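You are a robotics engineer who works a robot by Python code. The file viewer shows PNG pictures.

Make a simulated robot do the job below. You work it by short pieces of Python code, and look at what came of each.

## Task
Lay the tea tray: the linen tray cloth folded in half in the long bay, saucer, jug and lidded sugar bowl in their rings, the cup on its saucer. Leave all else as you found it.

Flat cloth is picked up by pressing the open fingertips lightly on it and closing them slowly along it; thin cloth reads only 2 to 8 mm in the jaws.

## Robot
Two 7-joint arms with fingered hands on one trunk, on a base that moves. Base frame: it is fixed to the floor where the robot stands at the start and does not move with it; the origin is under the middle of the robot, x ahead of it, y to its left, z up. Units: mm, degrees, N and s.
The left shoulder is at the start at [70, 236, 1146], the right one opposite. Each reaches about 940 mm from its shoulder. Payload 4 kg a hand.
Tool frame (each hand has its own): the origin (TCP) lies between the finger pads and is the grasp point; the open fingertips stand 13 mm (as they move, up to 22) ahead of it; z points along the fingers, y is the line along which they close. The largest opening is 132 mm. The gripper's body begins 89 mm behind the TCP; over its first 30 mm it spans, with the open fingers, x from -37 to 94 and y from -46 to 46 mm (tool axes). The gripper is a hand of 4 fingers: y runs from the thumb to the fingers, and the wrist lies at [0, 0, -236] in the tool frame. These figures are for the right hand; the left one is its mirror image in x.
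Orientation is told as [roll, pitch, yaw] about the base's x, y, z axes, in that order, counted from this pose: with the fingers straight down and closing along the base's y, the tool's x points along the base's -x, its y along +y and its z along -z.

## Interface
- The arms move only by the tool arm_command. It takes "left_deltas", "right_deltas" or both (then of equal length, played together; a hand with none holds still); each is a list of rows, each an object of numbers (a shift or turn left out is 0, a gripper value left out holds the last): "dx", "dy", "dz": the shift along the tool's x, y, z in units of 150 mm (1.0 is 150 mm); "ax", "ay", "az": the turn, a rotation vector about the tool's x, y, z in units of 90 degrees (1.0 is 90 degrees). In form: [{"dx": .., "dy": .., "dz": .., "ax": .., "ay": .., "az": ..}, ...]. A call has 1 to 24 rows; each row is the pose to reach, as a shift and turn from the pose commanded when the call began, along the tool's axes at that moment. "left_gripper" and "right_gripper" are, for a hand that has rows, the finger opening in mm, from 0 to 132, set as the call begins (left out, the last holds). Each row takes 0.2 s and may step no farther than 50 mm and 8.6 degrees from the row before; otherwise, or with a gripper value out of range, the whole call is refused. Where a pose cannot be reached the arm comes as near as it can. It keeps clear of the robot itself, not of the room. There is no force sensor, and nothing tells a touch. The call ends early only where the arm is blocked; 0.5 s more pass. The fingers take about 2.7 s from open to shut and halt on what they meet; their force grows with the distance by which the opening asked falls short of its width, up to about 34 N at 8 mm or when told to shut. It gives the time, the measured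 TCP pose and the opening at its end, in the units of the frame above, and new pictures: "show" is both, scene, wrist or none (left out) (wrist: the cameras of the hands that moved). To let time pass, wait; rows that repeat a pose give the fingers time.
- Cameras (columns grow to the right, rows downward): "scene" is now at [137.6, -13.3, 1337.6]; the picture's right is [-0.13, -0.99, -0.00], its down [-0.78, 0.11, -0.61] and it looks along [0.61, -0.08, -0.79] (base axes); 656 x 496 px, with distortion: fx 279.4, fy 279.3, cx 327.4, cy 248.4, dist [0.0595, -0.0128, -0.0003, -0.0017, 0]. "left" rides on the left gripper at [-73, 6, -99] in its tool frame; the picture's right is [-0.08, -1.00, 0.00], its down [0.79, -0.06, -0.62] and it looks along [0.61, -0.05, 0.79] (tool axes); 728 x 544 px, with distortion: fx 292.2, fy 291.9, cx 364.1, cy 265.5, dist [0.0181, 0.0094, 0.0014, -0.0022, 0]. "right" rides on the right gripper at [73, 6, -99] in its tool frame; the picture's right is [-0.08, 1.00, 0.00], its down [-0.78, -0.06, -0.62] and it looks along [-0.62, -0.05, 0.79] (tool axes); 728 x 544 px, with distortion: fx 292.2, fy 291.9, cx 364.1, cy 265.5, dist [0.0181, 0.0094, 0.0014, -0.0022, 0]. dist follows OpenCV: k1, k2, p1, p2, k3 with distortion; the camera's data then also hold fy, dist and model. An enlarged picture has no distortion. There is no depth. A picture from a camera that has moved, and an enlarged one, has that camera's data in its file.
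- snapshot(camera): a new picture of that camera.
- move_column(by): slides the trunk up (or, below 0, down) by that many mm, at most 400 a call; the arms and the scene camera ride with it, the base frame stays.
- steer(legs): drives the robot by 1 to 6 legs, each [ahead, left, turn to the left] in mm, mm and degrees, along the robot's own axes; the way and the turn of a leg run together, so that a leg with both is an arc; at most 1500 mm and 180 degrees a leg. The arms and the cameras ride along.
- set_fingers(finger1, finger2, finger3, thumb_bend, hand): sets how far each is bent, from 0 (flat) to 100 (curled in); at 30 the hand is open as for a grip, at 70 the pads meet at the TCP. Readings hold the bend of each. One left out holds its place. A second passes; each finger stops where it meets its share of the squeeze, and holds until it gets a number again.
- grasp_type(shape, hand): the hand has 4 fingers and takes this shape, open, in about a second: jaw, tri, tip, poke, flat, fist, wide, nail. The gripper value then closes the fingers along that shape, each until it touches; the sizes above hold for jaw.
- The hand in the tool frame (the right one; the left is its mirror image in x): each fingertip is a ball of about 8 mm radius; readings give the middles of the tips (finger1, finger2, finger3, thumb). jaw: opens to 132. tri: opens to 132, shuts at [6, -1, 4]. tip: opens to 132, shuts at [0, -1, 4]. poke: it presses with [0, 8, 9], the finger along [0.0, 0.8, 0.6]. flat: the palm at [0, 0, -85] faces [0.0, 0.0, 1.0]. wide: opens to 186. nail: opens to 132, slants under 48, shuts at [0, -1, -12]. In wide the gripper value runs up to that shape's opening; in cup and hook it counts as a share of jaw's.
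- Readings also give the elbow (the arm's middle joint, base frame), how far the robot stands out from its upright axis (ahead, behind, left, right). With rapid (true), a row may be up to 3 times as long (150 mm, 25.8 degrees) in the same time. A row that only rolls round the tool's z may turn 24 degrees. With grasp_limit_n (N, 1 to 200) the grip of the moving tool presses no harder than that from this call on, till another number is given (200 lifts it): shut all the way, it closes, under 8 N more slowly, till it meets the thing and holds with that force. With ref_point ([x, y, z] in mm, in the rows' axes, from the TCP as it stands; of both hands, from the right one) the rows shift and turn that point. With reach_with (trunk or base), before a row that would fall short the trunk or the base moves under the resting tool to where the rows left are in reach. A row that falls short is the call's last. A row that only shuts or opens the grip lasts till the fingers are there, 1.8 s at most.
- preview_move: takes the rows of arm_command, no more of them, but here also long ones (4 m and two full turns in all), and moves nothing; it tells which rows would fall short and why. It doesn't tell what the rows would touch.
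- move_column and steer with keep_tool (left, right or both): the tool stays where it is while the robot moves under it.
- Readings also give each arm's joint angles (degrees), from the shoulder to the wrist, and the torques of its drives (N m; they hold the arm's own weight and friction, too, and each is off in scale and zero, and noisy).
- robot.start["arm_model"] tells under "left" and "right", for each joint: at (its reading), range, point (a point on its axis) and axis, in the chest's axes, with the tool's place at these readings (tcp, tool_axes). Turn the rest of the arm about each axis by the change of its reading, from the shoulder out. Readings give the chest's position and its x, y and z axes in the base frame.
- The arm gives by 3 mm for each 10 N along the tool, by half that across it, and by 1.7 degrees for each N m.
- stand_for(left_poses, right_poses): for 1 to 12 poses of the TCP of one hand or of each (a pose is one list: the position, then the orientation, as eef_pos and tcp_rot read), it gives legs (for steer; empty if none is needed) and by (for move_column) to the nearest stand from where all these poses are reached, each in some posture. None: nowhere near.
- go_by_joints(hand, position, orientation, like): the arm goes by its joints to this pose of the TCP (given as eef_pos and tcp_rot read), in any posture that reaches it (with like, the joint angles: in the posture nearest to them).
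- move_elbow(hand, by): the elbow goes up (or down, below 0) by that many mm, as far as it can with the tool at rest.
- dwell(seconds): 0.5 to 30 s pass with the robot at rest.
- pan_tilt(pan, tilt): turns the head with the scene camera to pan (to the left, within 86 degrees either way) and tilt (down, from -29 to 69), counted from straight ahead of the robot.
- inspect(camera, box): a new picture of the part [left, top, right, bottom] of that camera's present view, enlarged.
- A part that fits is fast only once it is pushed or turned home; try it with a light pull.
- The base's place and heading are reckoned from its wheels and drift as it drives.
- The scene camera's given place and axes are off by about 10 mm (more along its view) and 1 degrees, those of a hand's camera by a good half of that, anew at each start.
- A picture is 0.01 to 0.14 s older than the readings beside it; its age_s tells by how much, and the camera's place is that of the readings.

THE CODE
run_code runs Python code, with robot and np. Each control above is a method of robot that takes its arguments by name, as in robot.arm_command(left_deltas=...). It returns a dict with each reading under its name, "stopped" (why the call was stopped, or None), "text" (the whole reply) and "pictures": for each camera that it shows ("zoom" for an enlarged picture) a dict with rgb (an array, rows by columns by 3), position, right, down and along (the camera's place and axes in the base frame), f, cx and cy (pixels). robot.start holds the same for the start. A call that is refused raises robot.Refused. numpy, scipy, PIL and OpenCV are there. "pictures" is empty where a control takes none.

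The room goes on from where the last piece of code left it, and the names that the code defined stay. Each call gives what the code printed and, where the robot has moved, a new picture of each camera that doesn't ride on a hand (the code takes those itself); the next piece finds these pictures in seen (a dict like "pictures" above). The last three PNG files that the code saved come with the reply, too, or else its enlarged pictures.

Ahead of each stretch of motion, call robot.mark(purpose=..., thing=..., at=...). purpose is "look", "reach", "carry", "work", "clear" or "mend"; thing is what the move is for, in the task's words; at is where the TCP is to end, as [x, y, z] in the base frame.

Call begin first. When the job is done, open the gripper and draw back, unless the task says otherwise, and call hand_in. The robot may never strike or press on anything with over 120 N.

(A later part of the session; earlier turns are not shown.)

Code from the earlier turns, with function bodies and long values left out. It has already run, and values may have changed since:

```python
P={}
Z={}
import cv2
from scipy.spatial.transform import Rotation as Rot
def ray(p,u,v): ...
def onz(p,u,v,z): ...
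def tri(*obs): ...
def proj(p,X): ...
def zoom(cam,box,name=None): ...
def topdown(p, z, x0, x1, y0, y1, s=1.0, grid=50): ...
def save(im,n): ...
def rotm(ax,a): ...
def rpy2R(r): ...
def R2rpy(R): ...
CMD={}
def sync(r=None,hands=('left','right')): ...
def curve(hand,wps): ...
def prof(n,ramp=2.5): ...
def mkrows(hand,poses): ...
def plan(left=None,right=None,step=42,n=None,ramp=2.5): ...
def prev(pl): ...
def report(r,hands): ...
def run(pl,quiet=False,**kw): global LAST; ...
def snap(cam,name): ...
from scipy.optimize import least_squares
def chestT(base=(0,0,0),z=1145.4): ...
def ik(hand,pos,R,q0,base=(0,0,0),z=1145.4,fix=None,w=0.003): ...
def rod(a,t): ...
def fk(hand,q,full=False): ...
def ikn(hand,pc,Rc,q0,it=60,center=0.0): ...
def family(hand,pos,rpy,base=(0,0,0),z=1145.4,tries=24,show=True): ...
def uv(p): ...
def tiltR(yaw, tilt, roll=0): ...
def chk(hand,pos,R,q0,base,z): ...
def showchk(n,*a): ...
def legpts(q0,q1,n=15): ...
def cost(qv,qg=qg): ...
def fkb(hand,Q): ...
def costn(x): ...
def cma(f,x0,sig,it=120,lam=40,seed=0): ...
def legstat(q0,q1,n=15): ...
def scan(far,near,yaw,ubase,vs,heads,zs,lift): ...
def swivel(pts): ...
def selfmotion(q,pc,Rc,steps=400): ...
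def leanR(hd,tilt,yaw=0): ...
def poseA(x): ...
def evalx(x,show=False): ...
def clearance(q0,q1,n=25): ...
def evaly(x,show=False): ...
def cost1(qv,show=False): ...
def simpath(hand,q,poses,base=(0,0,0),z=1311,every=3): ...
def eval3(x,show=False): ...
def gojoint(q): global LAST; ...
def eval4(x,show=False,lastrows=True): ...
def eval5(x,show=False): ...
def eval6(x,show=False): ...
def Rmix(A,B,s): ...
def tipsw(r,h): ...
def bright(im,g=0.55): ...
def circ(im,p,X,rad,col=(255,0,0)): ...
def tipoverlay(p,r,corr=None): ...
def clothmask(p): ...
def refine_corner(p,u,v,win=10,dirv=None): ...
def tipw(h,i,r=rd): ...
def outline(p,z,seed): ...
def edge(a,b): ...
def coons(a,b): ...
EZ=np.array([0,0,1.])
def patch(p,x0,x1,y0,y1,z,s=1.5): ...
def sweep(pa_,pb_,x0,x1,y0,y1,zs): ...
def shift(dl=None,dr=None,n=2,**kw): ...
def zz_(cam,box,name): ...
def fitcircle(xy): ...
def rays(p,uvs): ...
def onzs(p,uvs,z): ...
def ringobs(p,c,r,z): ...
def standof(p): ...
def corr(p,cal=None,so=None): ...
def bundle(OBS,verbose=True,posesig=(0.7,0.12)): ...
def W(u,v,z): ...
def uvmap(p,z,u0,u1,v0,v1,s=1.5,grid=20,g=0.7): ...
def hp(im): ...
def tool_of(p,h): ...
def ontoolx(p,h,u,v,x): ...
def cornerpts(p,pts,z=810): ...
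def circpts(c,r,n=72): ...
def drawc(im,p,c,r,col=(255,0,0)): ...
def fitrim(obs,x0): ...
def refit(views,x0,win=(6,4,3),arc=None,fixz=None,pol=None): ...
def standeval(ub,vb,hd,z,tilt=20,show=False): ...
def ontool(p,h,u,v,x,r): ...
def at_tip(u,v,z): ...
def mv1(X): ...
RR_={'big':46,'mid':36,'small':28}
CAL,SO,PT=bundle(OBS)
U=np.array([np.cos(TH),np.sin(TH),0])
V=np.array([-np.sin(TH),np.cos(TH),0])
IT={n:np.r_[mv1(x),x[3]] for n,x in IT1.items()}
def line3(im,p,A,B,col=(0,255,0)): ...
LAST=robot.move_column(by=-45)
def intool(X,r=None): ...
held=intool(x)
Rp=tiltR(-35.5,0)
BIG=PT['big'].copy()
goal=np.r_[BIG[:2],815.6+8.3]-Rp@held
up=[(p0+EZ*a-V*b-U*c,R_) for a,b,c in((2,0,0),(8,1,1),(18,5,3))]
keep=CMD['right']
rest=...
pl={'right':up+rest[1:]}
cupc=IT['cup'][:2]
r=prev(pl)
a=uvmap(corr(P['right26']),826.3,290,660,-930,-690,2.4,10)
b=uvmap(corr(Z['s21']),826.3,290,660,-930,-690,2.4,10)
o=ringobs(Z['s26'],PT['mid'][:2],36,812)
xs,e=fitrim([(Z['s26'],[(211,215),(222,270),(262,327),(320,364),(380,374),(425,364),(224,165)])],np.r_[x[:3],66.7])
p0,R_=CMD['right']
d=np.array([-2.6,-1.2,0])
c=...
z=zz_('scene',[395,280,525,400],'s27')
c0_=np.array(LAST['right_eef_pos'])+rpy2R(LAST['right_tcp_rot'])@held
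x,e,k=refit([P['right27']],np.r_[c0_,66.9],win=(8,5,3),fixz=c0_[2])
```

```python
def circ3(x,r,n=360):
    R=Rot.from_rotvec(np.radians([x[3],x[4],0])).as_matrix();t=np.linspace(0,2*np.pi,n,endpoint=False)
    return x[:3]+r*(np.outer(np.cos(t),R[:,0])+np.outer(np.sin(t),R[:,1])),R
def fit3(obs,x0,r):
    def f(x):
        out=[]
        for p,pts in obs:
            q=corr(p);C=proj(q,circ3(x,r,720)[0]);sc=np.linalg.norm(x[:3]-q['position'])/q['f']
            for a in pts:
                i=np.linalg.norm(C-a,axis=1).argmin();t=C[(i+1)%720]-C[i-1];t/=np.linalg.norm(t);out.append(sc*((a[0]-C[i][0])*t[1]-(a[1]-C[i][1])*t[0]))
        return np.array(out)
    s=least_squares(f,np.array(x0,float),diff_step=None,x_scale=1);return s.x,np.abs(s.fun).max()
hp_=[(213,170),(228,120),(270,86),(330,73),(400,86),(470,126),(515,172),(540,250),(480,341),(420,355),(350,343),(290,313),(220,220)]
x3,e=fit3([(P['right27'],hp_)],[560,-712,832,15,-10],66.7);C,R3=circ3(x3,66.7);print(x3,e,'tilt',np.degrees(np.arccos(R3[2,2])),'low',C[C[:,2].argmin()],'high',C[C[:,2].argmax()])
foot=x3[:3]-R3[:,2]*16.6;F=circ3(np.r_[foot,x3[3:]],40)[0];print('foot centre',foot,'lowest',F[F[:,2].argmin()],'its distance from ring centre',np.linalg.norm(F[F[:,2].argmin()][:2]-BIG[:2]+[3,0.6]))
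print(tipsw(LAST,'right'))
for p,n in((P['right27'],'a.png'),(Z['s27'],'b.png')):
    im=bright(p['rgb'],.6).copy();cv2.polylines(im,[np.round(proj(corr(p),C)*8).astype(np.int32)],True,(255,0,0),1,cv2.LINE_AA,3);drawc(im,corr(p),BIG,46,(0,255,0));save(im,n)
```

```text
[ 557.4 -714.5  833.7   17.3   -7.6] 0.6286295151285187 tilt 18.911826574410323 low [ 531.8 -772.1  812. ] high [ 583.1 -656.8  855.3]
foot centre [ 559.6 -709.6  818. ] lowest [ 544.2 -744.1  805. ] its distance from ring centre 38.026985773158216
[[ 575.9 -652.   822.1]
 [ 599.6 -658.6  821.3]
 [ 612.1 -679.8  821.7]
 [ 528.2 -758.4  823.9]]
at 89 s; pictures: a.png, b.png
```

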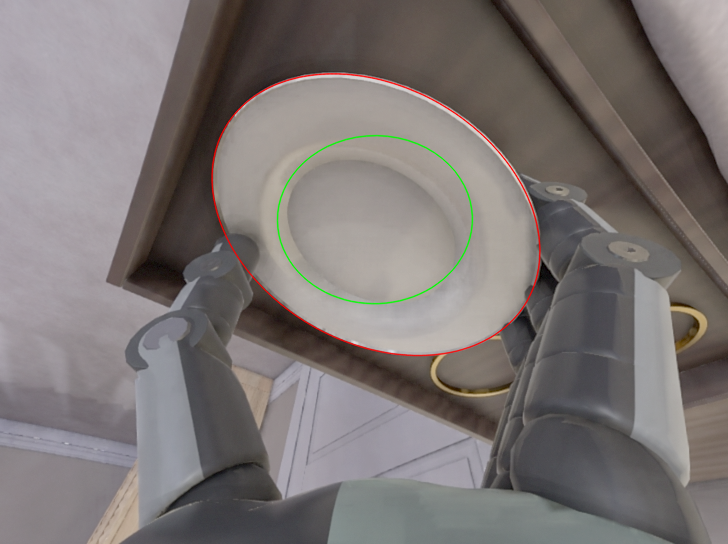

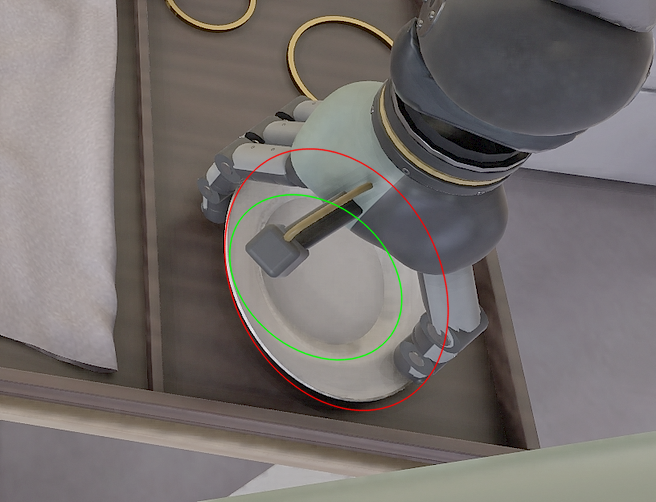

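```python
robot.mark(purpose='mend',thing='saucer',at=[563,-709,831])
p0,R_=CMD['right']
run({'right':[(p0+EZ*b,R_) for b in(2,4,5,6,6,6)]},right_gripper=148)
for c in ['right','scene']: snap(c,c+'28')
z=zz_('scene',[395,280,525,400],'s28')
for p,n in((P['right28'],'a.png'),(z,'b.png')):
    im=bright(p['rgb'],.7).copy();drawc(im,corr(p),np.r_[BIG[:2],823.9],66.7);save(im,n)
```

```text
right pos [ 564.6 -708.7  830.5] err [ 1.9 -0.1  0.2] rot [-0.2, -0.1, -35.5] open 144.6 bend [23.0, 20.0, 23.0, 21.0]
   tips [[22.8, 81.8, 0.7], [0.0, 83.8, -0.5], [-23.1, 81.4, 0.9], [0.2, -83.8, -0.7]] 
   q [94.0, 75.2, -124.7, 133.7, -66.1, -20.1, 118.3] tq [10.32, -0.22, 5.85, 1.82, 0.22, 0.12, 0.1] elbow [565.2, -967.6, 1258.4]
   t 90.7 chest [134.0, -560.4, 1269.4] base [131.0, -558.8, 28.9] stopped None
at 91 s; pictures: scene, a.png, b.png
```

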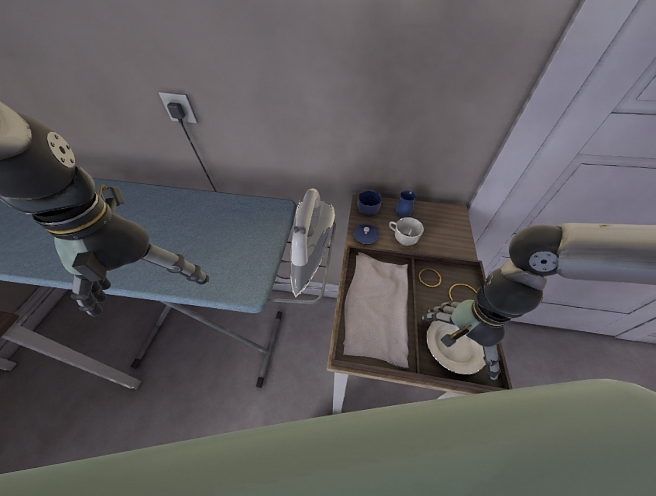

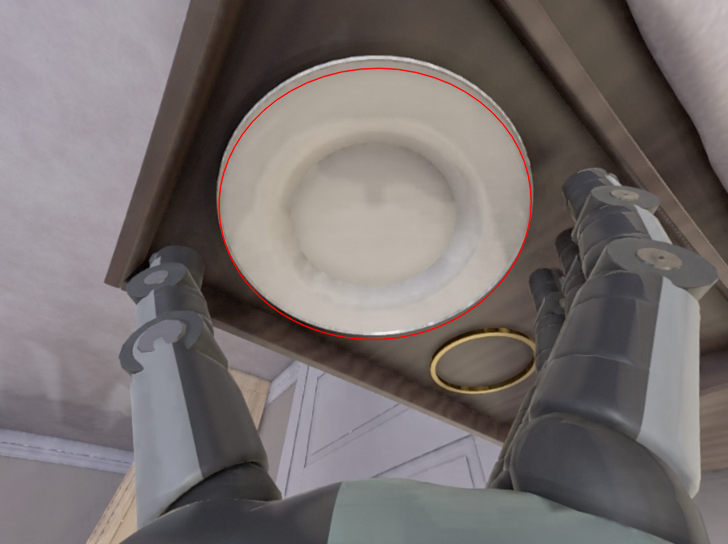

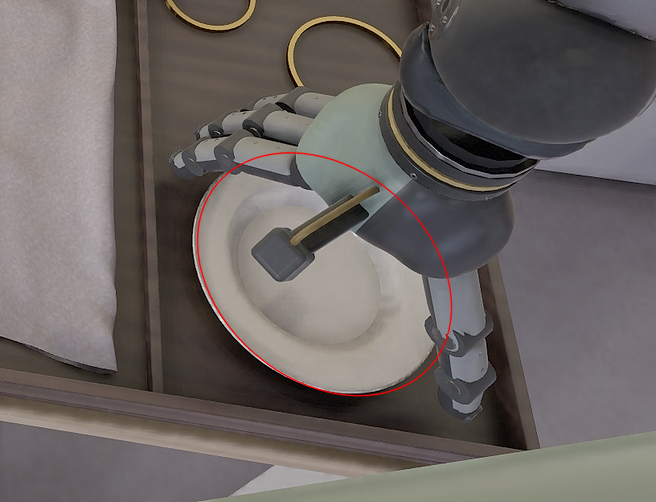

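```python
def refit3(views,x0,r,win=(8,5,3),outer=True,freer=False,verbose=False):
    """edge fit of a tilted circle (x,y,z,rx,ry); takes the outermost strong edge"""
    x=np.r_[np.array(x0,float),r];G=[cv2.GaussianBlur(bright(p['rgb'],.7).astype(np.float32),(0,0),1.0) for p in views]
    for w in win:
        obs=[]
        for p,g in zip(views,G):
            q=corr(p);C=proj(q,circ3(x,x[5],90)[0]);Cn=proj(q,circ3(x,x[5]+1,90)[0])
            T=np.roll(C,-1,0)-np.roll(C,1,0);N=np.c_[T[:,1],-T[:,0]];N/=np.linalg.norm(N,axis=1)[:,None];N*=np.sign(((Cn-C)*N).sum(1))[:,None]
            s=np.arange(-w-1,w+1.01,0.25);S=(C[:,None]+N[:,None]*s[None,:,None]).astype(np.float32)
            I=cv2.remap(g,S[...,0],S[...,1],cv2.INTER_LINEAR);D=np.linalg.norm(I[:,8:]-I[:,:-8],axis=2)
            ok=(S[...,0].min(1)>2)&(S[...,1].min(1)>2)&(S[...,0].max(1)<g.shape[1]-3)&(S[...,1].max(1)<g.shape[0]-3)&(D.max(1)>20)
            E=C+N*s[4:-4][D.argmax(1)][:,None];obs.append((q,E,N,ok,np.linalg.norm(x[:3]-q['position'])/q['f']))
        def f(y): return np.concatenate([(((proj(q,circ3(y,y[5],90)[0])-E)*N).sum(1)*sc)[ok] for q,E,N,ok,sc in obs]+[[0 if freer else 30*(y[5]-r)]])
        s=least_squares(f,x,loss='cauchy',f_scale=0.3);x=s.x
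    return x,np.median(np.abs(s.fun))
x3,e=fit3([(P['right28'],[(217,195),(240,120),(300,72),(378,55),(460,78),(515,130),(533,195),(490,290),(440,322),(375,336),(300,321),(245,275)])],[560,-708,824,0,0],66.9);print(x3,e)
y,e=refit3([P['right28']],x3,66.9,win=(4,3));print('hand',np.round(y,2).tolist(),e)
y0,e=refit3([P['right24']],[943.4,-628.8,815.6,0,0],66.9,win=(4,3));print('on table',np.round(y0,2).tolist(),e)
y0,e=refit3([P['right23']],[943.4,-628.8,815.6,0,0],66.9,win=(4,3));print('on table',np.round(y0,2).tolist(),e)
o=ringobs(P['right28'],PT['mid'][:2],36,812);print('mid from hand',o[0]-PT['mid'][:2],o[1:3])
y2,e=refit3([Z['s28']],y[:5]+[2,0,0,0,0],66.9,win=(6,4,3));print('scene',np.round(y2,2).tolist(),e)
```

```text
[ 561.3 -708.   823.1    0.6   -1.1] 0.6269097708691298
hand [561.48, -707.61, 823.25, 0.2, -0.01, 66.9] 0.042786027546026985
on table [943.32, -628.78, 815.45, -0.36, -0.47, 66.9] 0.10483109633347795
on table [942.91, -627.13, 814.5, -0.56, -1.56, 66.9] 0.15855500083525878
mid from hand [-2.1 -1. ] (np.float64(35.81601819483936), 27)
scene [568.01, -708.93, 811.74, 0.96, 1.5, 66.9] 0.1304248887387942
at 91 s; pictures: none, as the robot has not moved
```

```python
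z=zz_('scene',[345,180,435,255],'s28_items')
def prof_overlay(p,c,pr,scale=1,box=None):
    im=bright(p['rgb'],.55).copy()
    for h,r in pr: drawc(im,corr(p),[c[0],c[1],799+h],r,(255,60,0))
    return im
PRO={'jug':[(0,22),(12,25),(30,27.5),(45,24),(60,20),(76,24.5)],'bowl':[(0,30),(10,32),(20,39),(35,39.5),(51,38.5)],'cup':[(0,22),(6,24),(25,38),(62,40)],'lid':[(9.5,40.3),(24,3.5),(29,8),(33,6)]}
def multi(p,names):
    im=bright(p['rgb'],.55).copy()
    for n in names:
        for h,r in PRO[n]: drawc(im,corr(p),[IT[n][0],IT[n][1],799+h],r,(255,60,0))
    return im
a=multi(z,PRO);save(np.hstack([bright(z['rgb'],.55),a]),'a.png')
save(np.hstack([bright(Z['r18_items']['rgb'],.55),multi(Z['r18_items'],PRO)]),'b.png')
save(np.hstack([bright(Z['r_bowl']['rgb'],.55),multi(Z['r_bowl'],PRO)]),'c.png')
```

```text
at 91 s; pictures: a.png, b.png, c.png
```

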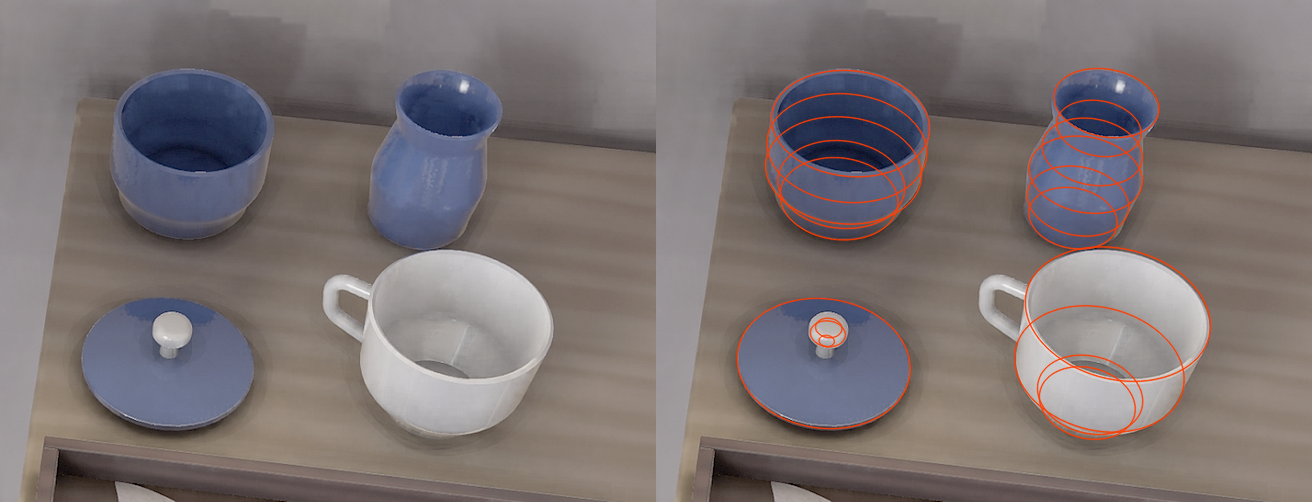

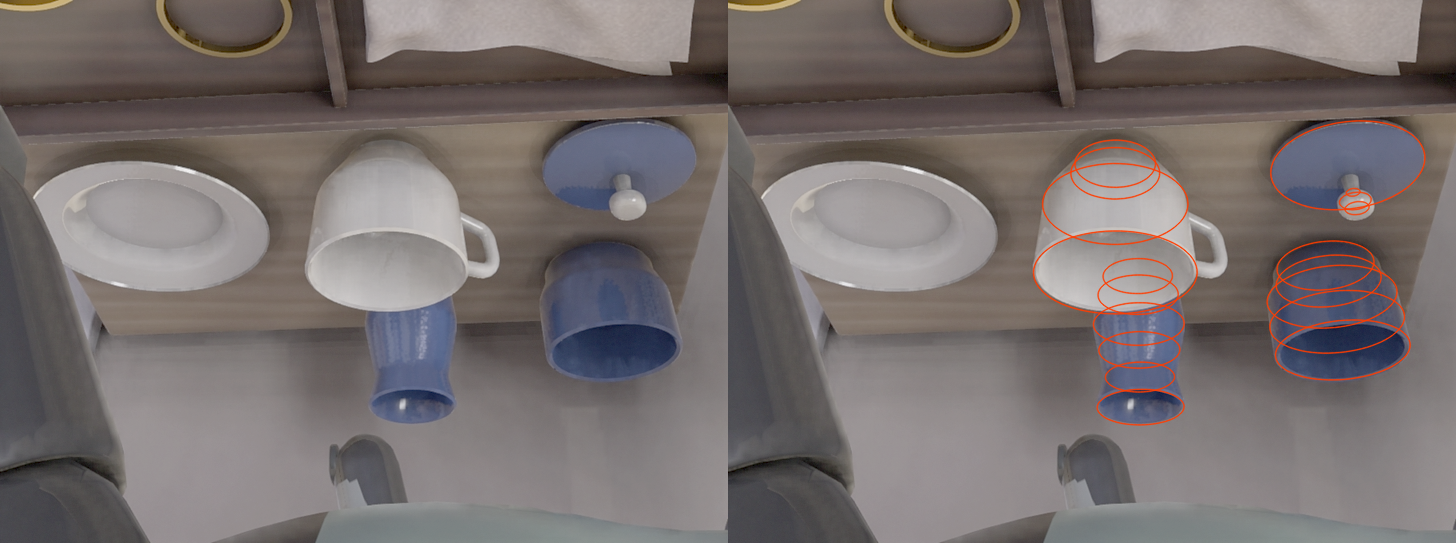

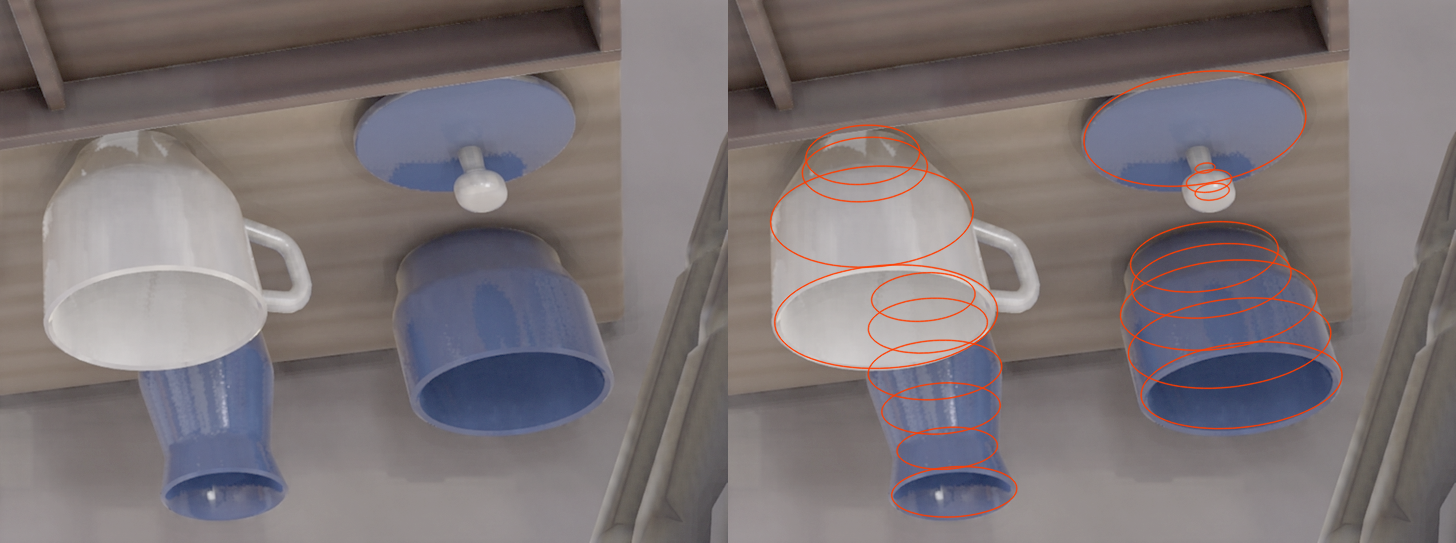

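```python
sync(LAST,['right'])
Rj=tiltR(18,18);JUG=IT['jug'][:2].copy()
def tcp_for(c,z,R): return np.array([c[0],c[1],z])-R@np.array([0,-0.7,4.7])
gj=tcp_for(JUG,834,Rj)
robot.mark(purpose='reach',thing='jug',at=[float(a) for a in gj])
p0,R_=CMD['right']
pl=plan(right=[(p0+EZ*45+U*8,R_),(W(620,-750,930),tiltR(-5,10)),(gj+EZ*75-U*18,Rj)],step=40)
print(len(pl['right']),[np.round(p[2]) for p,R in pl['right']])
r=prev(pl)
if 'short' not in r['text']:
    # the fingers narrow only once they are above the saucer
    k=next(i for i,(p,R) in enumerate(pl['right']) if p[2]>845);print('clear of the saucer at row',k+1)
    run(pl,right_gripper=82)
    for c in ['right','scene']: snap(c,c+'29')
    z=zz_('scene',[340,160,530,400],'s29')
    save(multi(P['right29'],['jug']),'a.png');save(multi(z,['jug','bowl']),'b.png')
```

```text
15 [np.float64(842.0), np.float64(869.0), np.float64(894.0), np.float64(907.0), np.float64(916.0), np.float64(922.0), np.float64(927.0), np.float64(930.0), np.float64(930.0), np.float64(930.0), np.float64(928.0), np.float64(925.0), np.float64(921.0), np.float64(916.0), np.float64(913.0)]
every row is in reach
right fingertips at the last pose, as now bent (base frame): [[902.0, -438.0, 906.0], [921.0, -429.0, 915.0], [943.0, -425.0, 920.0], [973.0, -589.0, 915.0]]
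clear of the saucer at row 2
right pos [ 949.2 -510.6  913.4] err [-0.2 -1.4 -0.1] rot [0.3, -18.1, 17.8] open 81.7 bend [45.0, 45.0, 46.0, 45.0]
   tips [[22.3, 47.7, 5.3], [0.3, 48.6, 6.3], [-23.8, 47.3, 5.0], [0.0, -51.2, 4.3]] 
   q [96.5, 33.0, -117.9, 59.2, -57.0, 5.3, 41.4] tq [25.29, -0.32, 6.77, -2.44, 0.68, -0.03, 0.17] elbow [653.1, -731.2, 1289.0]
   t 94.7 chest [135.2, -558.9, 1268.0] base [131.0, -558.8, 28.9] stopped None
at 95 s; pictures: scene, a.png, b.png
```

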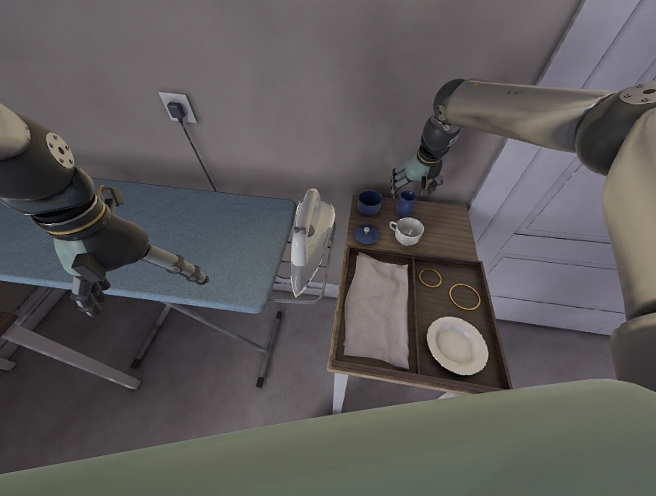

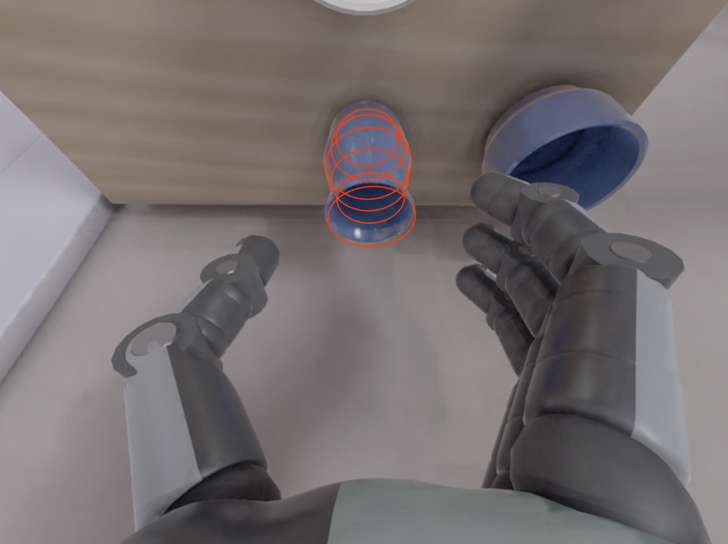

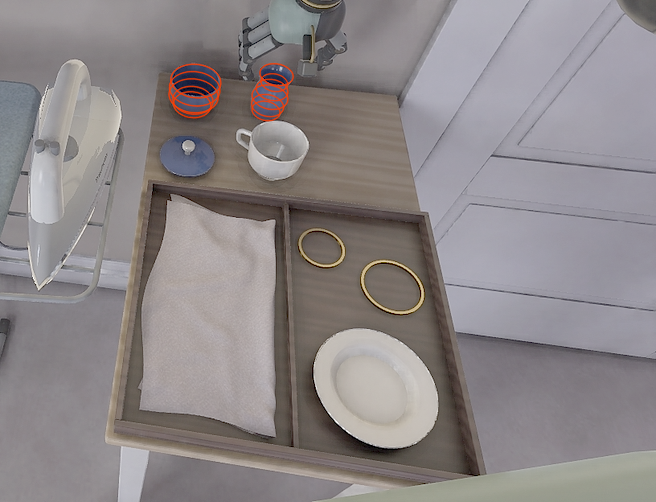

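```python
zj=zz_('right',[290,85,450,260],'r29')
x,e,k=refit([zj],[JUG[0]-2,JUG[1],875,24.5],win=(10,6,3),fixz=875);print('mouth',x,e)
zs=zz_('scene',[415,305,500,385],'s29_saucer')
y,e=refit3([zs],[564,-707,823.5,0,0],66.9,win=(10,6,3));print('saucer',np.round(y,2).tolist(),e)
y,e,k=refit([zs],[564,-707,823.5,66.9],win=(10,6,3),fixz=823.3);print('saucer',y,e,'ring',BIG)
im=bright(zj['rgb'],.55).copy()
for h,r_ in PRO['jug']: drawc(im,corr(zj),[x[0],x[1],799+h],r_,(255,60,0))
save(np.hstack([bright(zj['rgb'],.55),im]),'a.png')
im=bright(zs['rgb'],.7).copy();drawc(im,corr(zs),y[:3],y[3]);save(im,'b.png')
```

```text
mouth [ 965.5 -507.2  875.    23.7] 0.11028377415626885
saucer [567.51, -708.72, 814.76, 0.62, -0.08, 66.9] 0.10134192479374184
saucer [ 563.3 -706.1  823.3   65.9] 0.17103810593765204 ring [ 563.9 -709.3  811.7]
at 95 s; pictures: a.png, b.png
```

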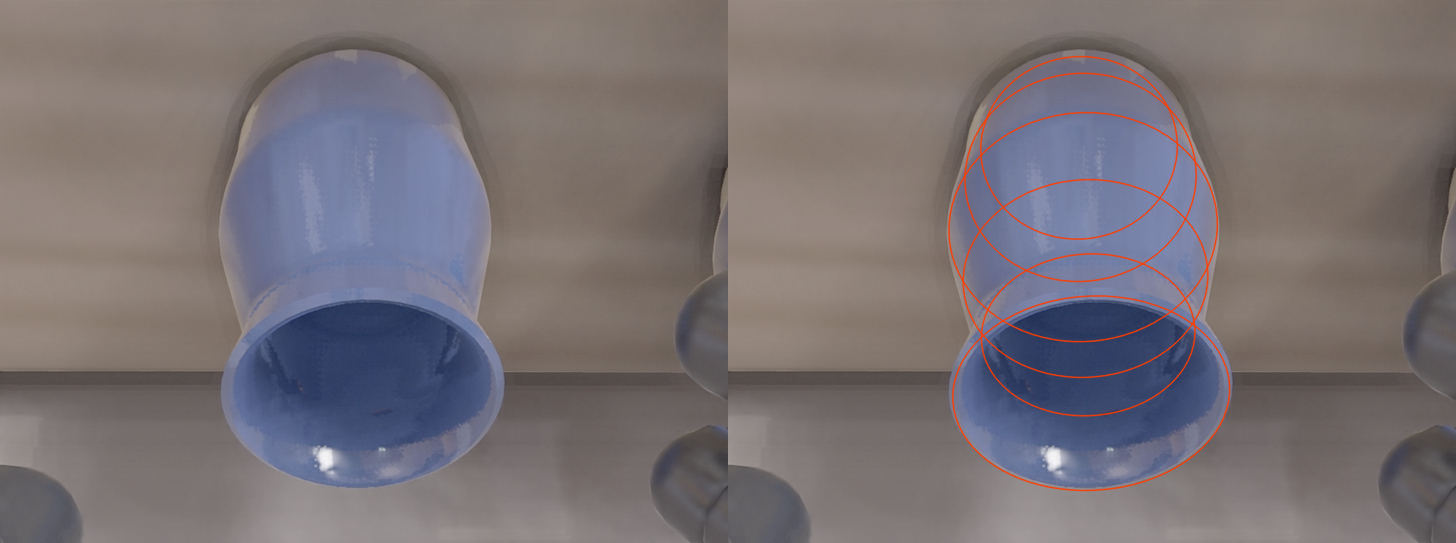

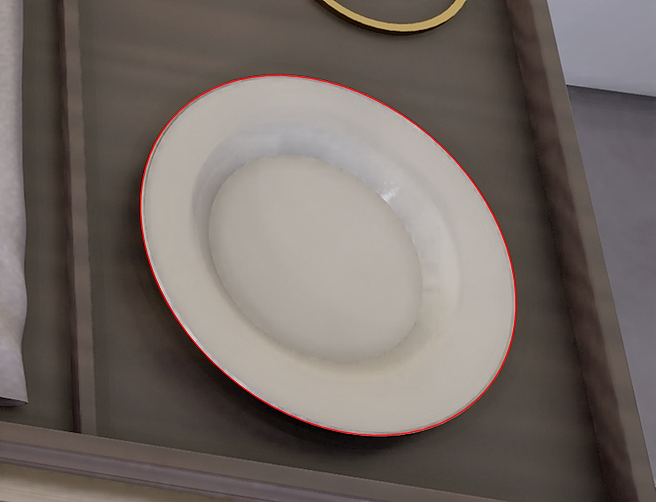

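```python
JUG=np.array([965,-507.5]);gj=tcp_for(JUG,832,Rj)
off=np.array(LAST['right_eef_pos'])-CMD['right'][0]
pl=plan(right=[(gj-off+EZ*35-U*4,Rj),(gj-off,Rj)],step=22);r=prev(pl)
if 'short' not in r['text']:
    run(pl);snap('right','right30');zj=zz_('right',[270,130,480,400],'r30')
    x,e,k=refit([zj],[JUG[0],JUG[1],875,24],win=(14,8,4),fixz=875);print('mouth',x,e)
    im=bright(zj['rgb'],.55).copy()
    for h,r_ in PRO['jug']: drawc(im,corr(zj),[JUG[0],JUG[1],799+h],r_,(255,60,0))
    save(np.hstack([tipoverlay(P['right30'],LAST,corr)[:543],im]),'a.png');print(tipsw(LAST,'right'))
```

```text
every row is in reach
right fingertips at the last pose, as now bent (base frame): [[927.0, -467.0, 825.0], [949.0, -460.0, 831.0], [969.0, -453.0, 839.0], [979.0, -554.0, 833.0]]
right pos [ 962.1 -507.2  835.2] err [-1.5 -1.3 -1.3] rot [0.3, -18.1, 17.8] open 81.7 bend [45.0, 45.0, 46.0, 45.0]
   tips [[22.3, 47.7, 5.3], [0.3, 48.6, 6.3], [-23.8, 47.3, 5.0], [0.0, -51.2, 4.3]] 
   q [87.8, 27.0, -121.1, 46.9, -49.0, 8.7, 39.7] tq [25.66, 0.6, 5.3, -3.21, 0.72, -0.1, 0.18] elbow [652.6, -694.9, 1238.4]
   t 96.3 chest [134.7, -560.0, 1267.7] base [131.1, -558.8, 28.9] stopped None
mouth [ 964.5 -507.4  875.    23.6] 0.08517696225099272
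[[ 928.8 -467.8  823.5]
 [ 948.8 -460.4  829.4]
 [ 970.6 -454.8  838.1]
 [ 979.1 -555.5  830.9]]
at 96 s; pictures: scene, a.png
```

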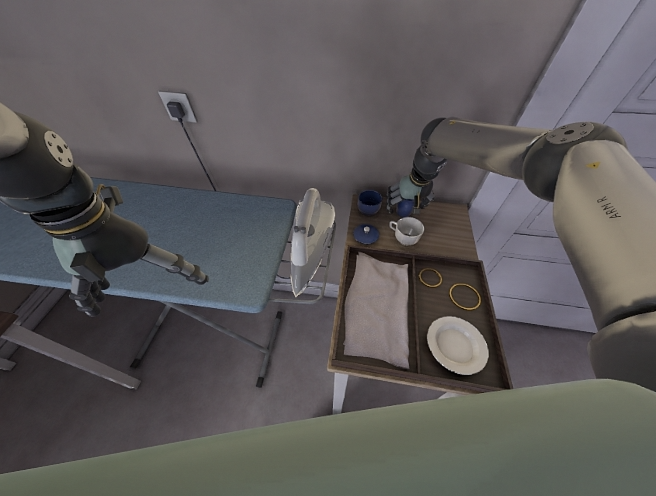

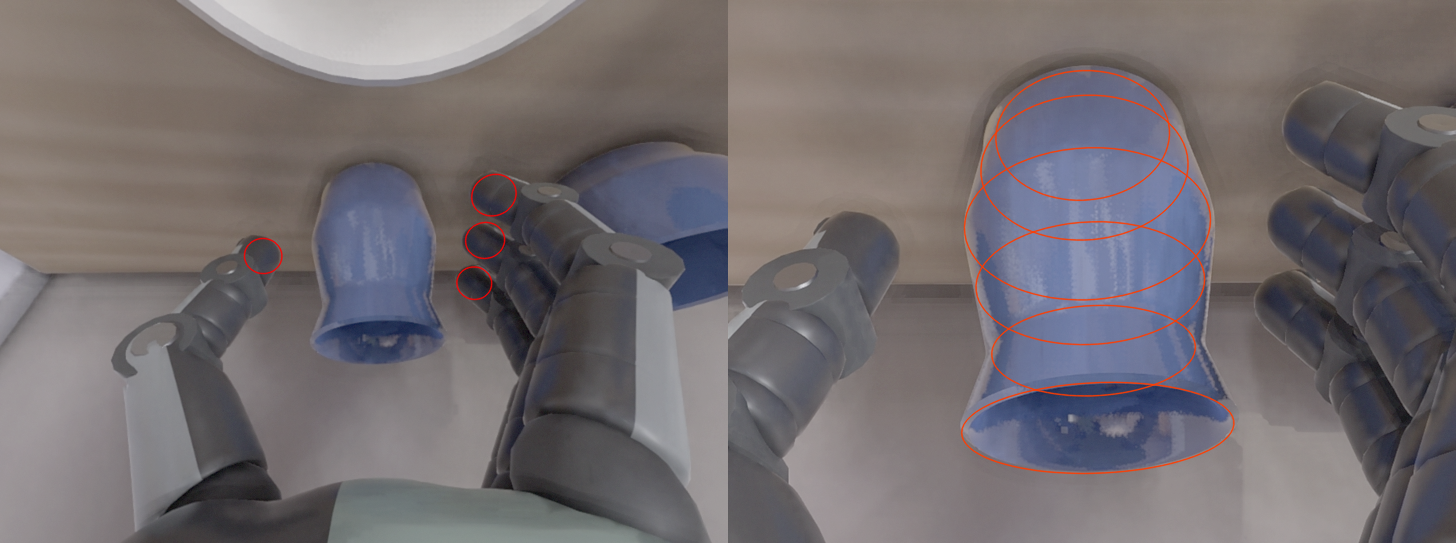

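```python
run({'right':[(CMD['right'][0]+[0.5,0.2,-0.5],Rj)]*5},right_gripper=0,grasp_limit_n=12)
snap('right','right31');zj=zz_('right',[270,130,480,400],'r31')
im=bright(zj['rgb'],.55).copy()
for h,r_ in PRO['jug']: drawc(im,corr(zj),[JUG[0],JUG[1],799+h],r_,(255,60,0))
save(np.hstack([tipoverlay(P['right31'],LAST,corr)[:543],im]),'a.png');print(tipsw(LAST,'right'))
```

```text
right pos [ 962.3 -506.5  837. ] err [-1.8 -0.8  1. ] rot [0.3, -18.1, 17.8] open 43.9 bend [61.0, 55.0, 61.0, 54.0]
   tips [[22.1, 23.6, 5.1], [0.6, 33.5, 4.8], [-23.3, 22.6, 4.9], [-0.3, -35.4, 2.6]] 
   q [87.8, 26.9, -121.1, 46.7, -49.0, 8.8, 39.6] tq [25.45, 0.07, 5.57, -3.27, 0.73, 0.02, 0.14] elbow [652.6, -694.9, 1238.4]
   t 99.0 chest [134.7, -560.1, 1267.7] base [131.1, -558.8, 28.9] stopped None
[[ 936.5 -490.   825.4]
 [ 952.9 -474.3  832.4]
 [ 977.9 -477.7  839.7]
 [ 974.2 -539.8  834.4]]
at 99 s; pictures: scene, a.png
```

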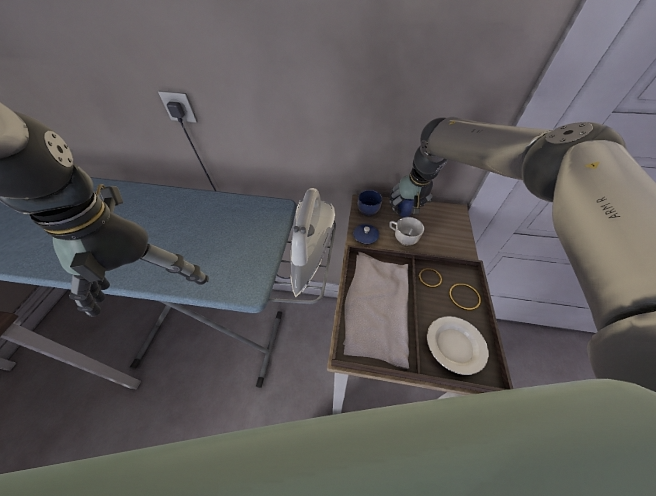

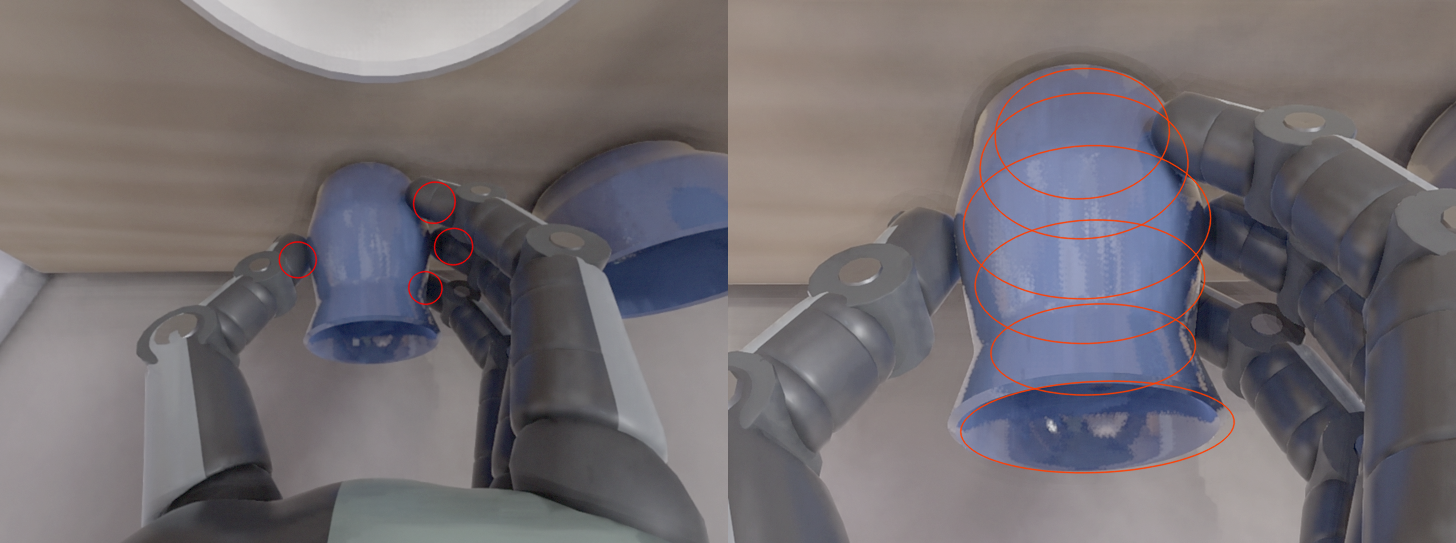

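```python
def arcfit(p,c,z,r,span=60,w=10,freer=False):
    """near side of a level circle's outline -> centre"""
    q=corr(p);g=cv2.GaussianBlur(bright(p['rgb'],.7).astype(np.float32),(0,0),1.0);c=np.array(c[:2],float)
    for ww in(w,w/2):
        a0=np.arctan2(*(q['position'][:2]-c)[::-1]);t=a0+np.radians(np.linspace(-span,span,41));D_=np.c_[np.cos(t),np.sin(t),0*t]
        C=proj(q,np.r_[c,z]+r*D_);N=proj(q,np.r_[c,z]+(r+1)*D_)-C;N/=np.linalg.norm(N,axis=1)[:,None]
        s=np.arange(-ww-1,ww+1.01,0.25);S=(C[:,None]+N[:,None]*s[None,:,None]).astype(np.float32)
        I=cv2.remap(g,S[...,0],S[...,1],cv2.INTER_LINEAR);D=np.linalg.norm(I[:,8:]-I[:,:-8],axis=2);E=C+N*s[4:-4][D.argmax(1)][:,None]
        X=onzs(q,E,z)[:,:2];sol=least_squares(lambda y:np.r_[np.linalg.norm(X-y[:2],axis=1)-y[2],0 if freer else 30*(y[2]-r)],np.r_[c,r],loss='cauchy',f_scale=0.3);c=sol.x[:2];r=sol.x[2]
    return c,r,np.median(np.abs(sol.fun))
print('base before',arcfit(Z['r30'],JUG,799.5,23),arcfit(Z['r29'],JUG,799.5,23),arcfit(Z['r29'],JUG,799.5,23,freer=True))
cb,_,e=arcfit(Z['r31'],JUG,799.5,23,span=45);print('base held',cb,e)
heldj=intool(np.r_[cb,799]);print(heldj);Rheld=rpy2R(LAST['right_tcp_rot'])
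SM=PT['small'].copy();Rp=tiltR(12,18)
goal=np.r_[SM[:2]-2.5*U[:2],807.2]-Rp@heldj
robot.mark(purpose='carry',thing='jug',at=[float(a) for a in goal])
p0,R_=CMD['right']
pl=plan(right=[(p0+EZ*40-U*2,R_),(W(770,-730,926),tiltR(17,18)),(W(650,-765,922),tiltR(13,18)),(goal+EZ*50+U*8,Rp),(goal+EZ*24,Rp)],step=28)
print(len(pl['right']),[(round(uv(p)[0]),round(p[2]-38)) for p,R in pl['right']])
r=prev(pl)
if 'short' not in r['text']:
    run(pl)
    for c in ['right','scene']: snap(c,c+'32')
    zj=zz_('right',[270,90,480,400],'r32');z=zz_('scene',[395,235,475,315],'s32')
    b=np.array(LAST['right_eef_pos'])+rpy2R(LAST['right_tcp_rot'])@heldj
    im=bright(zj['rgb'],.6).copy()
    for h,r_ in [(0.5,23),(76,25)]: drawc(im,corr(zj),b+EZ*h,r_,(255,60,0))
    drawc(im,corr(zj),SM,28,(0,255,0));save(im,'a.png');save(bright(z['rgb'],.7),'b.png')
    print('base expected',b,'fit',arcfit(zj,b,b[2]+0.5,23,span=45),'ring',ringobs(zj,SM[:2],28,812)[:3],SM)
```

```text
base before (array([ 964.1, -507.4]), np.float64(23.00142756512656), np.float64(0.15312517759931055)) (array([ 964.7, -507.4]), np.float64(23.00159732225783), np.float64(0.20974135602533295)) (array([ 967.3, -506.7]), np.float64(25.450292616520404), np.float64(0.013787826911322298))
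base held [ 964.9 -509.4] 0.08961790339659892
[10.3 -3.7 36.6]
15 [(830, 807), (830, 826), (823, 852), (806, 872), (784, 885), (760, 888), (734, 888), (708, 887), (682, 886), (655, 884), (628, 881), (603, 872), (580, 858), (573, 840), (571, 831)]
every row is in reach
right fingertips at the last pose, as now bent (base frame): [[699.0, -607.0, 857.0], [718.0, -591.0, 864.0], [741.0, -597.0, 871.0], [731.0, -658.0, 866.0]]
right pos [ 722.9 -625.1  869.3] err [-2.  -1.5  0.1] rot [0.1, -18.2, 12.2] open 43.5 bend [62.0, 55.0, 61.0, 54.0]
   tips [[22.1, 21.7, 5.2], [-0.1, 32.9, 6.2], [-23.2, 21.4, 4.5], [-0.3, -35.4, 2.6]] 
   q [99.3, 63.2, -121.8, 119.8, -60.6, -24.7, 68.6] tq [14.66, -2.12, 8.0, 0.43, 0.42, -0.29, 0.15] elbow [606.4, -908.3, 1285.3]
   t 102.5 chest [134.4, -560.1, 1270.9] base [131.1, -558.8, 28.9] stopped None
base expected [ 725.3 -628.3  831.3] fit (array([ 724.5, -627.5]), np.float64(23.00086653396691), np.float64(0.11873545252684181)) ring (array([ 725.8, -627.9]), np.float64(27.763339846060006), 18) [ 729.6 -626.4  812.1]
at 102 s; pictures: scene, a.png, b.png
```

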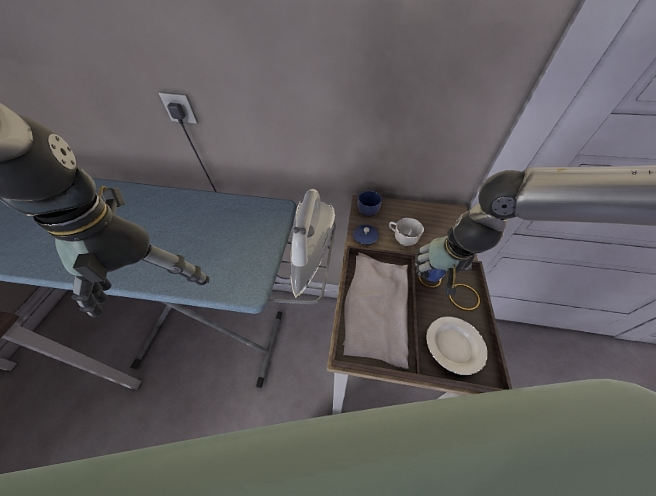

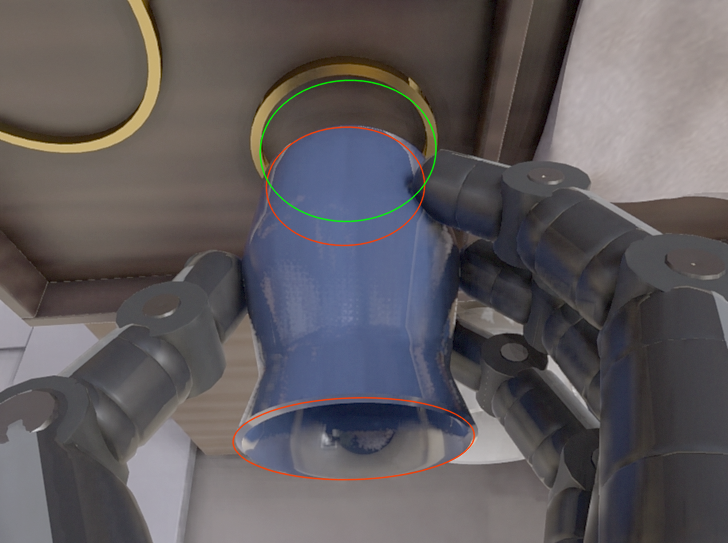

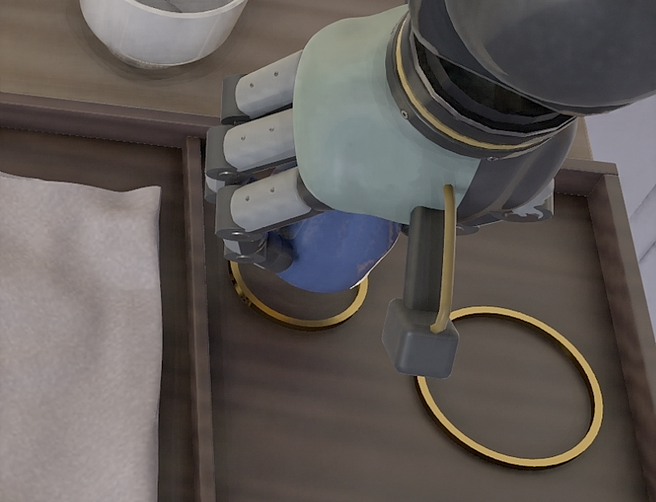

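```python
zj=Z['r32']
ci,_,e=arcfit(zj,[726.3,-627.9],812,26,span=70,w=4);print('ring by inner edge',ci,e)
cm=ringobs(P['right32'],PT['mid'][:2],36,812);print('mid',cm[0]-PT['mid'][:2],cm[1:3])
cb,_,e=arcfit(zj,b,b[2]+0.5,23,span=45)
rc=0.5*(ci+np.array([725.8,-627.9]));d=np.r_[rc-cb,0];print('shift',d)
assert np.linalg.norm(d)<4.5
p0,R_=CMD['right'];dz=b[2]-807.2
run({'right':[(p0+d*a-EZ*dz*s,R_) for a,s in((.6,.2),(1,.5),(1,.75),(1,.92),(1,1.02))]})
for c in ['right','scene']: snap(c,c+'33')
zj=zz_('right',[270,90,480,400],'r33');z=zz_('scene',[395,235,475,315],'s33')
b2=np.array(LAST['right_eef_pos'])+rpy2R(LAST['right_tcp_rot'])@heldj;print('base',b2)
save(bright(zj['rgb'],.6),'a.png');save(bright(z['rgb'],.7),'b.png')
```

```text
ring by inner edge [ 726.2 -628.2] 0.004428955555072278
mid [-3.1 -0.7] (np.float64(35.35510071775324), 36)
shift [ 1.5 -0.6  0. ]
right pos [ 725.4 -623.4  845.2] err [-0.9  0.8  0.6] rot [0.2, -18.2, 12.4] open 43.5 bend [62.0, 55.0, 61.0, 54.0]
   tips [[22.1, 21.7, 5.2], [-0.1, 32.9, 6.2], [-23.2, 21.4, 4.5], [-0.3, -35.4, 2.6]] 
   q [95.7, 62.0, -122.3, 117.2, -56.8, -26.4, 66.4] tq [15.17, -1.13, 7.83, 0.32, 0.54, -0.19, 0.1] elbow [610.6, -900.6, 1273.6]
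   t 103.7 chest [134.4, -560.2, 1270.9] base [131.0, -558.8, 28.9] stopped None
base [ 727.8 -626.5  807.2]
at 104 s; pictures: scene, a.png, b.png
```

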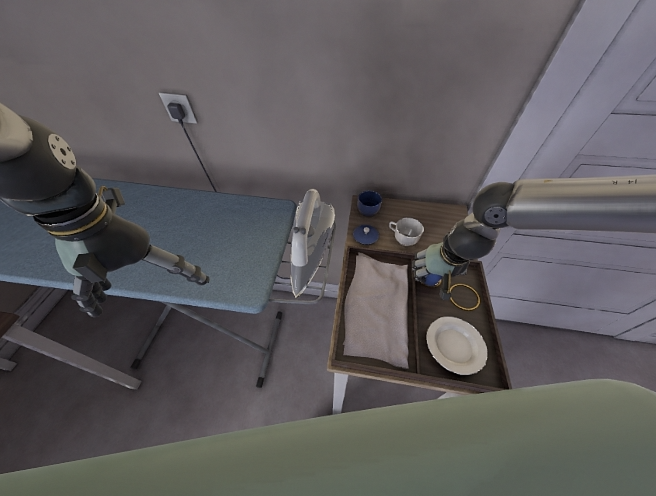

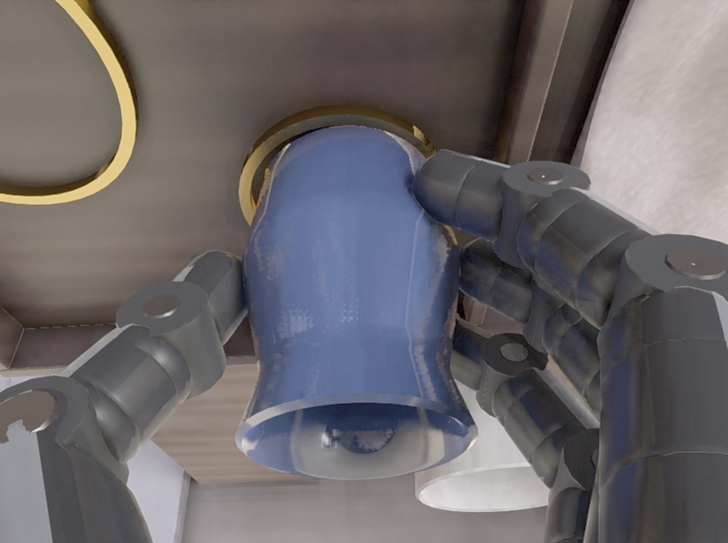

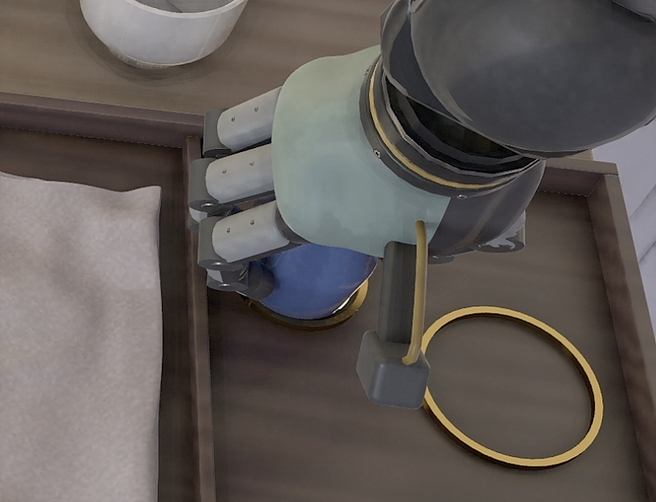

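```python
p0,R_=CMD['right']
robot.mark(purpose='clear',thing='jug',at=[float(a) for a in p0+EZ*80])
run({'right':[(p0-EZ*0.6,R_)]*2+[(p0,R_),(p0+EZ*4,R_),(p0+EZ*18,R_),(p0+EZ*42,R_),(p0+EZ*66,R_),(p0+EZ*80,R_)]},right_gripper=102,quiet=True)
snap('right','right34');zz_('right',[270,40,480,300],'r34')
Rw=tiltR(28,22);BOWL=IT['bowl'][:2]-3.5*U[:2]-V[:2];gb=tcp_for(BOWL,834,Rw)
robot.mark(purpose='reach',thing='sugar bowl',at=[float(a) for a in gb])
pl=plan(right=[(W(690,-690,938),tiltR(20,20)),(gb+EZ*62-U*14,Rw)],step=40)
r=prev(pl)
if 'short' not in r['text']:
    run(pl)
    for c in ['right','scene']: snap(c,c+'35')
    zb_=zz_('right',[250,70,490,300],'r35');z=zz_('scene',[395,235,475,315],'s35')
    x,e,k=refit([zb_],[BOWL[0],BOWL[1],850.4,35.5],win=(12,7,3),fixz=850.4);print('bowl rim',x,e,'base',arcfit(zb_,BOWL,799.5,30,span=50))
    im=bright(zb_['rgb'],.6).copy();drawc(im,corr(zb_),x[:3],x[3]);drawc(im,corr(zb_),[x[0],x[1],799.5],30)
    save(im,'a.png');save(bright(z['rgb'],.7),'b.png');save(bright(Z['r34']['rgb'],.6),'c.png')
```

```text
every row is in reach
right fingertips at the last pose, as now bent (base frame): [[875.0, -354.0, 887.0], [893.0, -344.0, 897.0], [912.0, -334.0, 905.0], [949.0, -449.0, 897.0]]
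right pos [ 918.4 -397.5  900.7] err [-2.8 -1.3  0.3] rot [0.2, -22.1, 27.8] open 103.0 bend [39.0, 39.0, 39.0, 39.0]
   tips [[23.2, 58.5, 6.1], [-0.2, 59.7, 4.8], [-22.8, 59.1, 5.2], [-0.4, -59.7, 4.6]] 
   q [94.7, 23.3, -118.1, 58.6, -51.9, 2.9, 41.5] tq [25.58, -0.59, 7.21, -2.58, 0.89, -0.1, 0.17] elbow [650.3, -673.4, 1279.3]
   t 110.0 chest [135.0, -558.6, 1266.1] base [131.0, -558.8, 28.9] stopped None
bowl rim [ 938.7 -392.   850.4   35.7] 0.06526007758351637 base (array([ 937.5, -392.5]), np.float64(30.001056676618475), np.float64(0.3015335975476514))
at 110 s; pictures: scene, a.png, b.png, c.png
```

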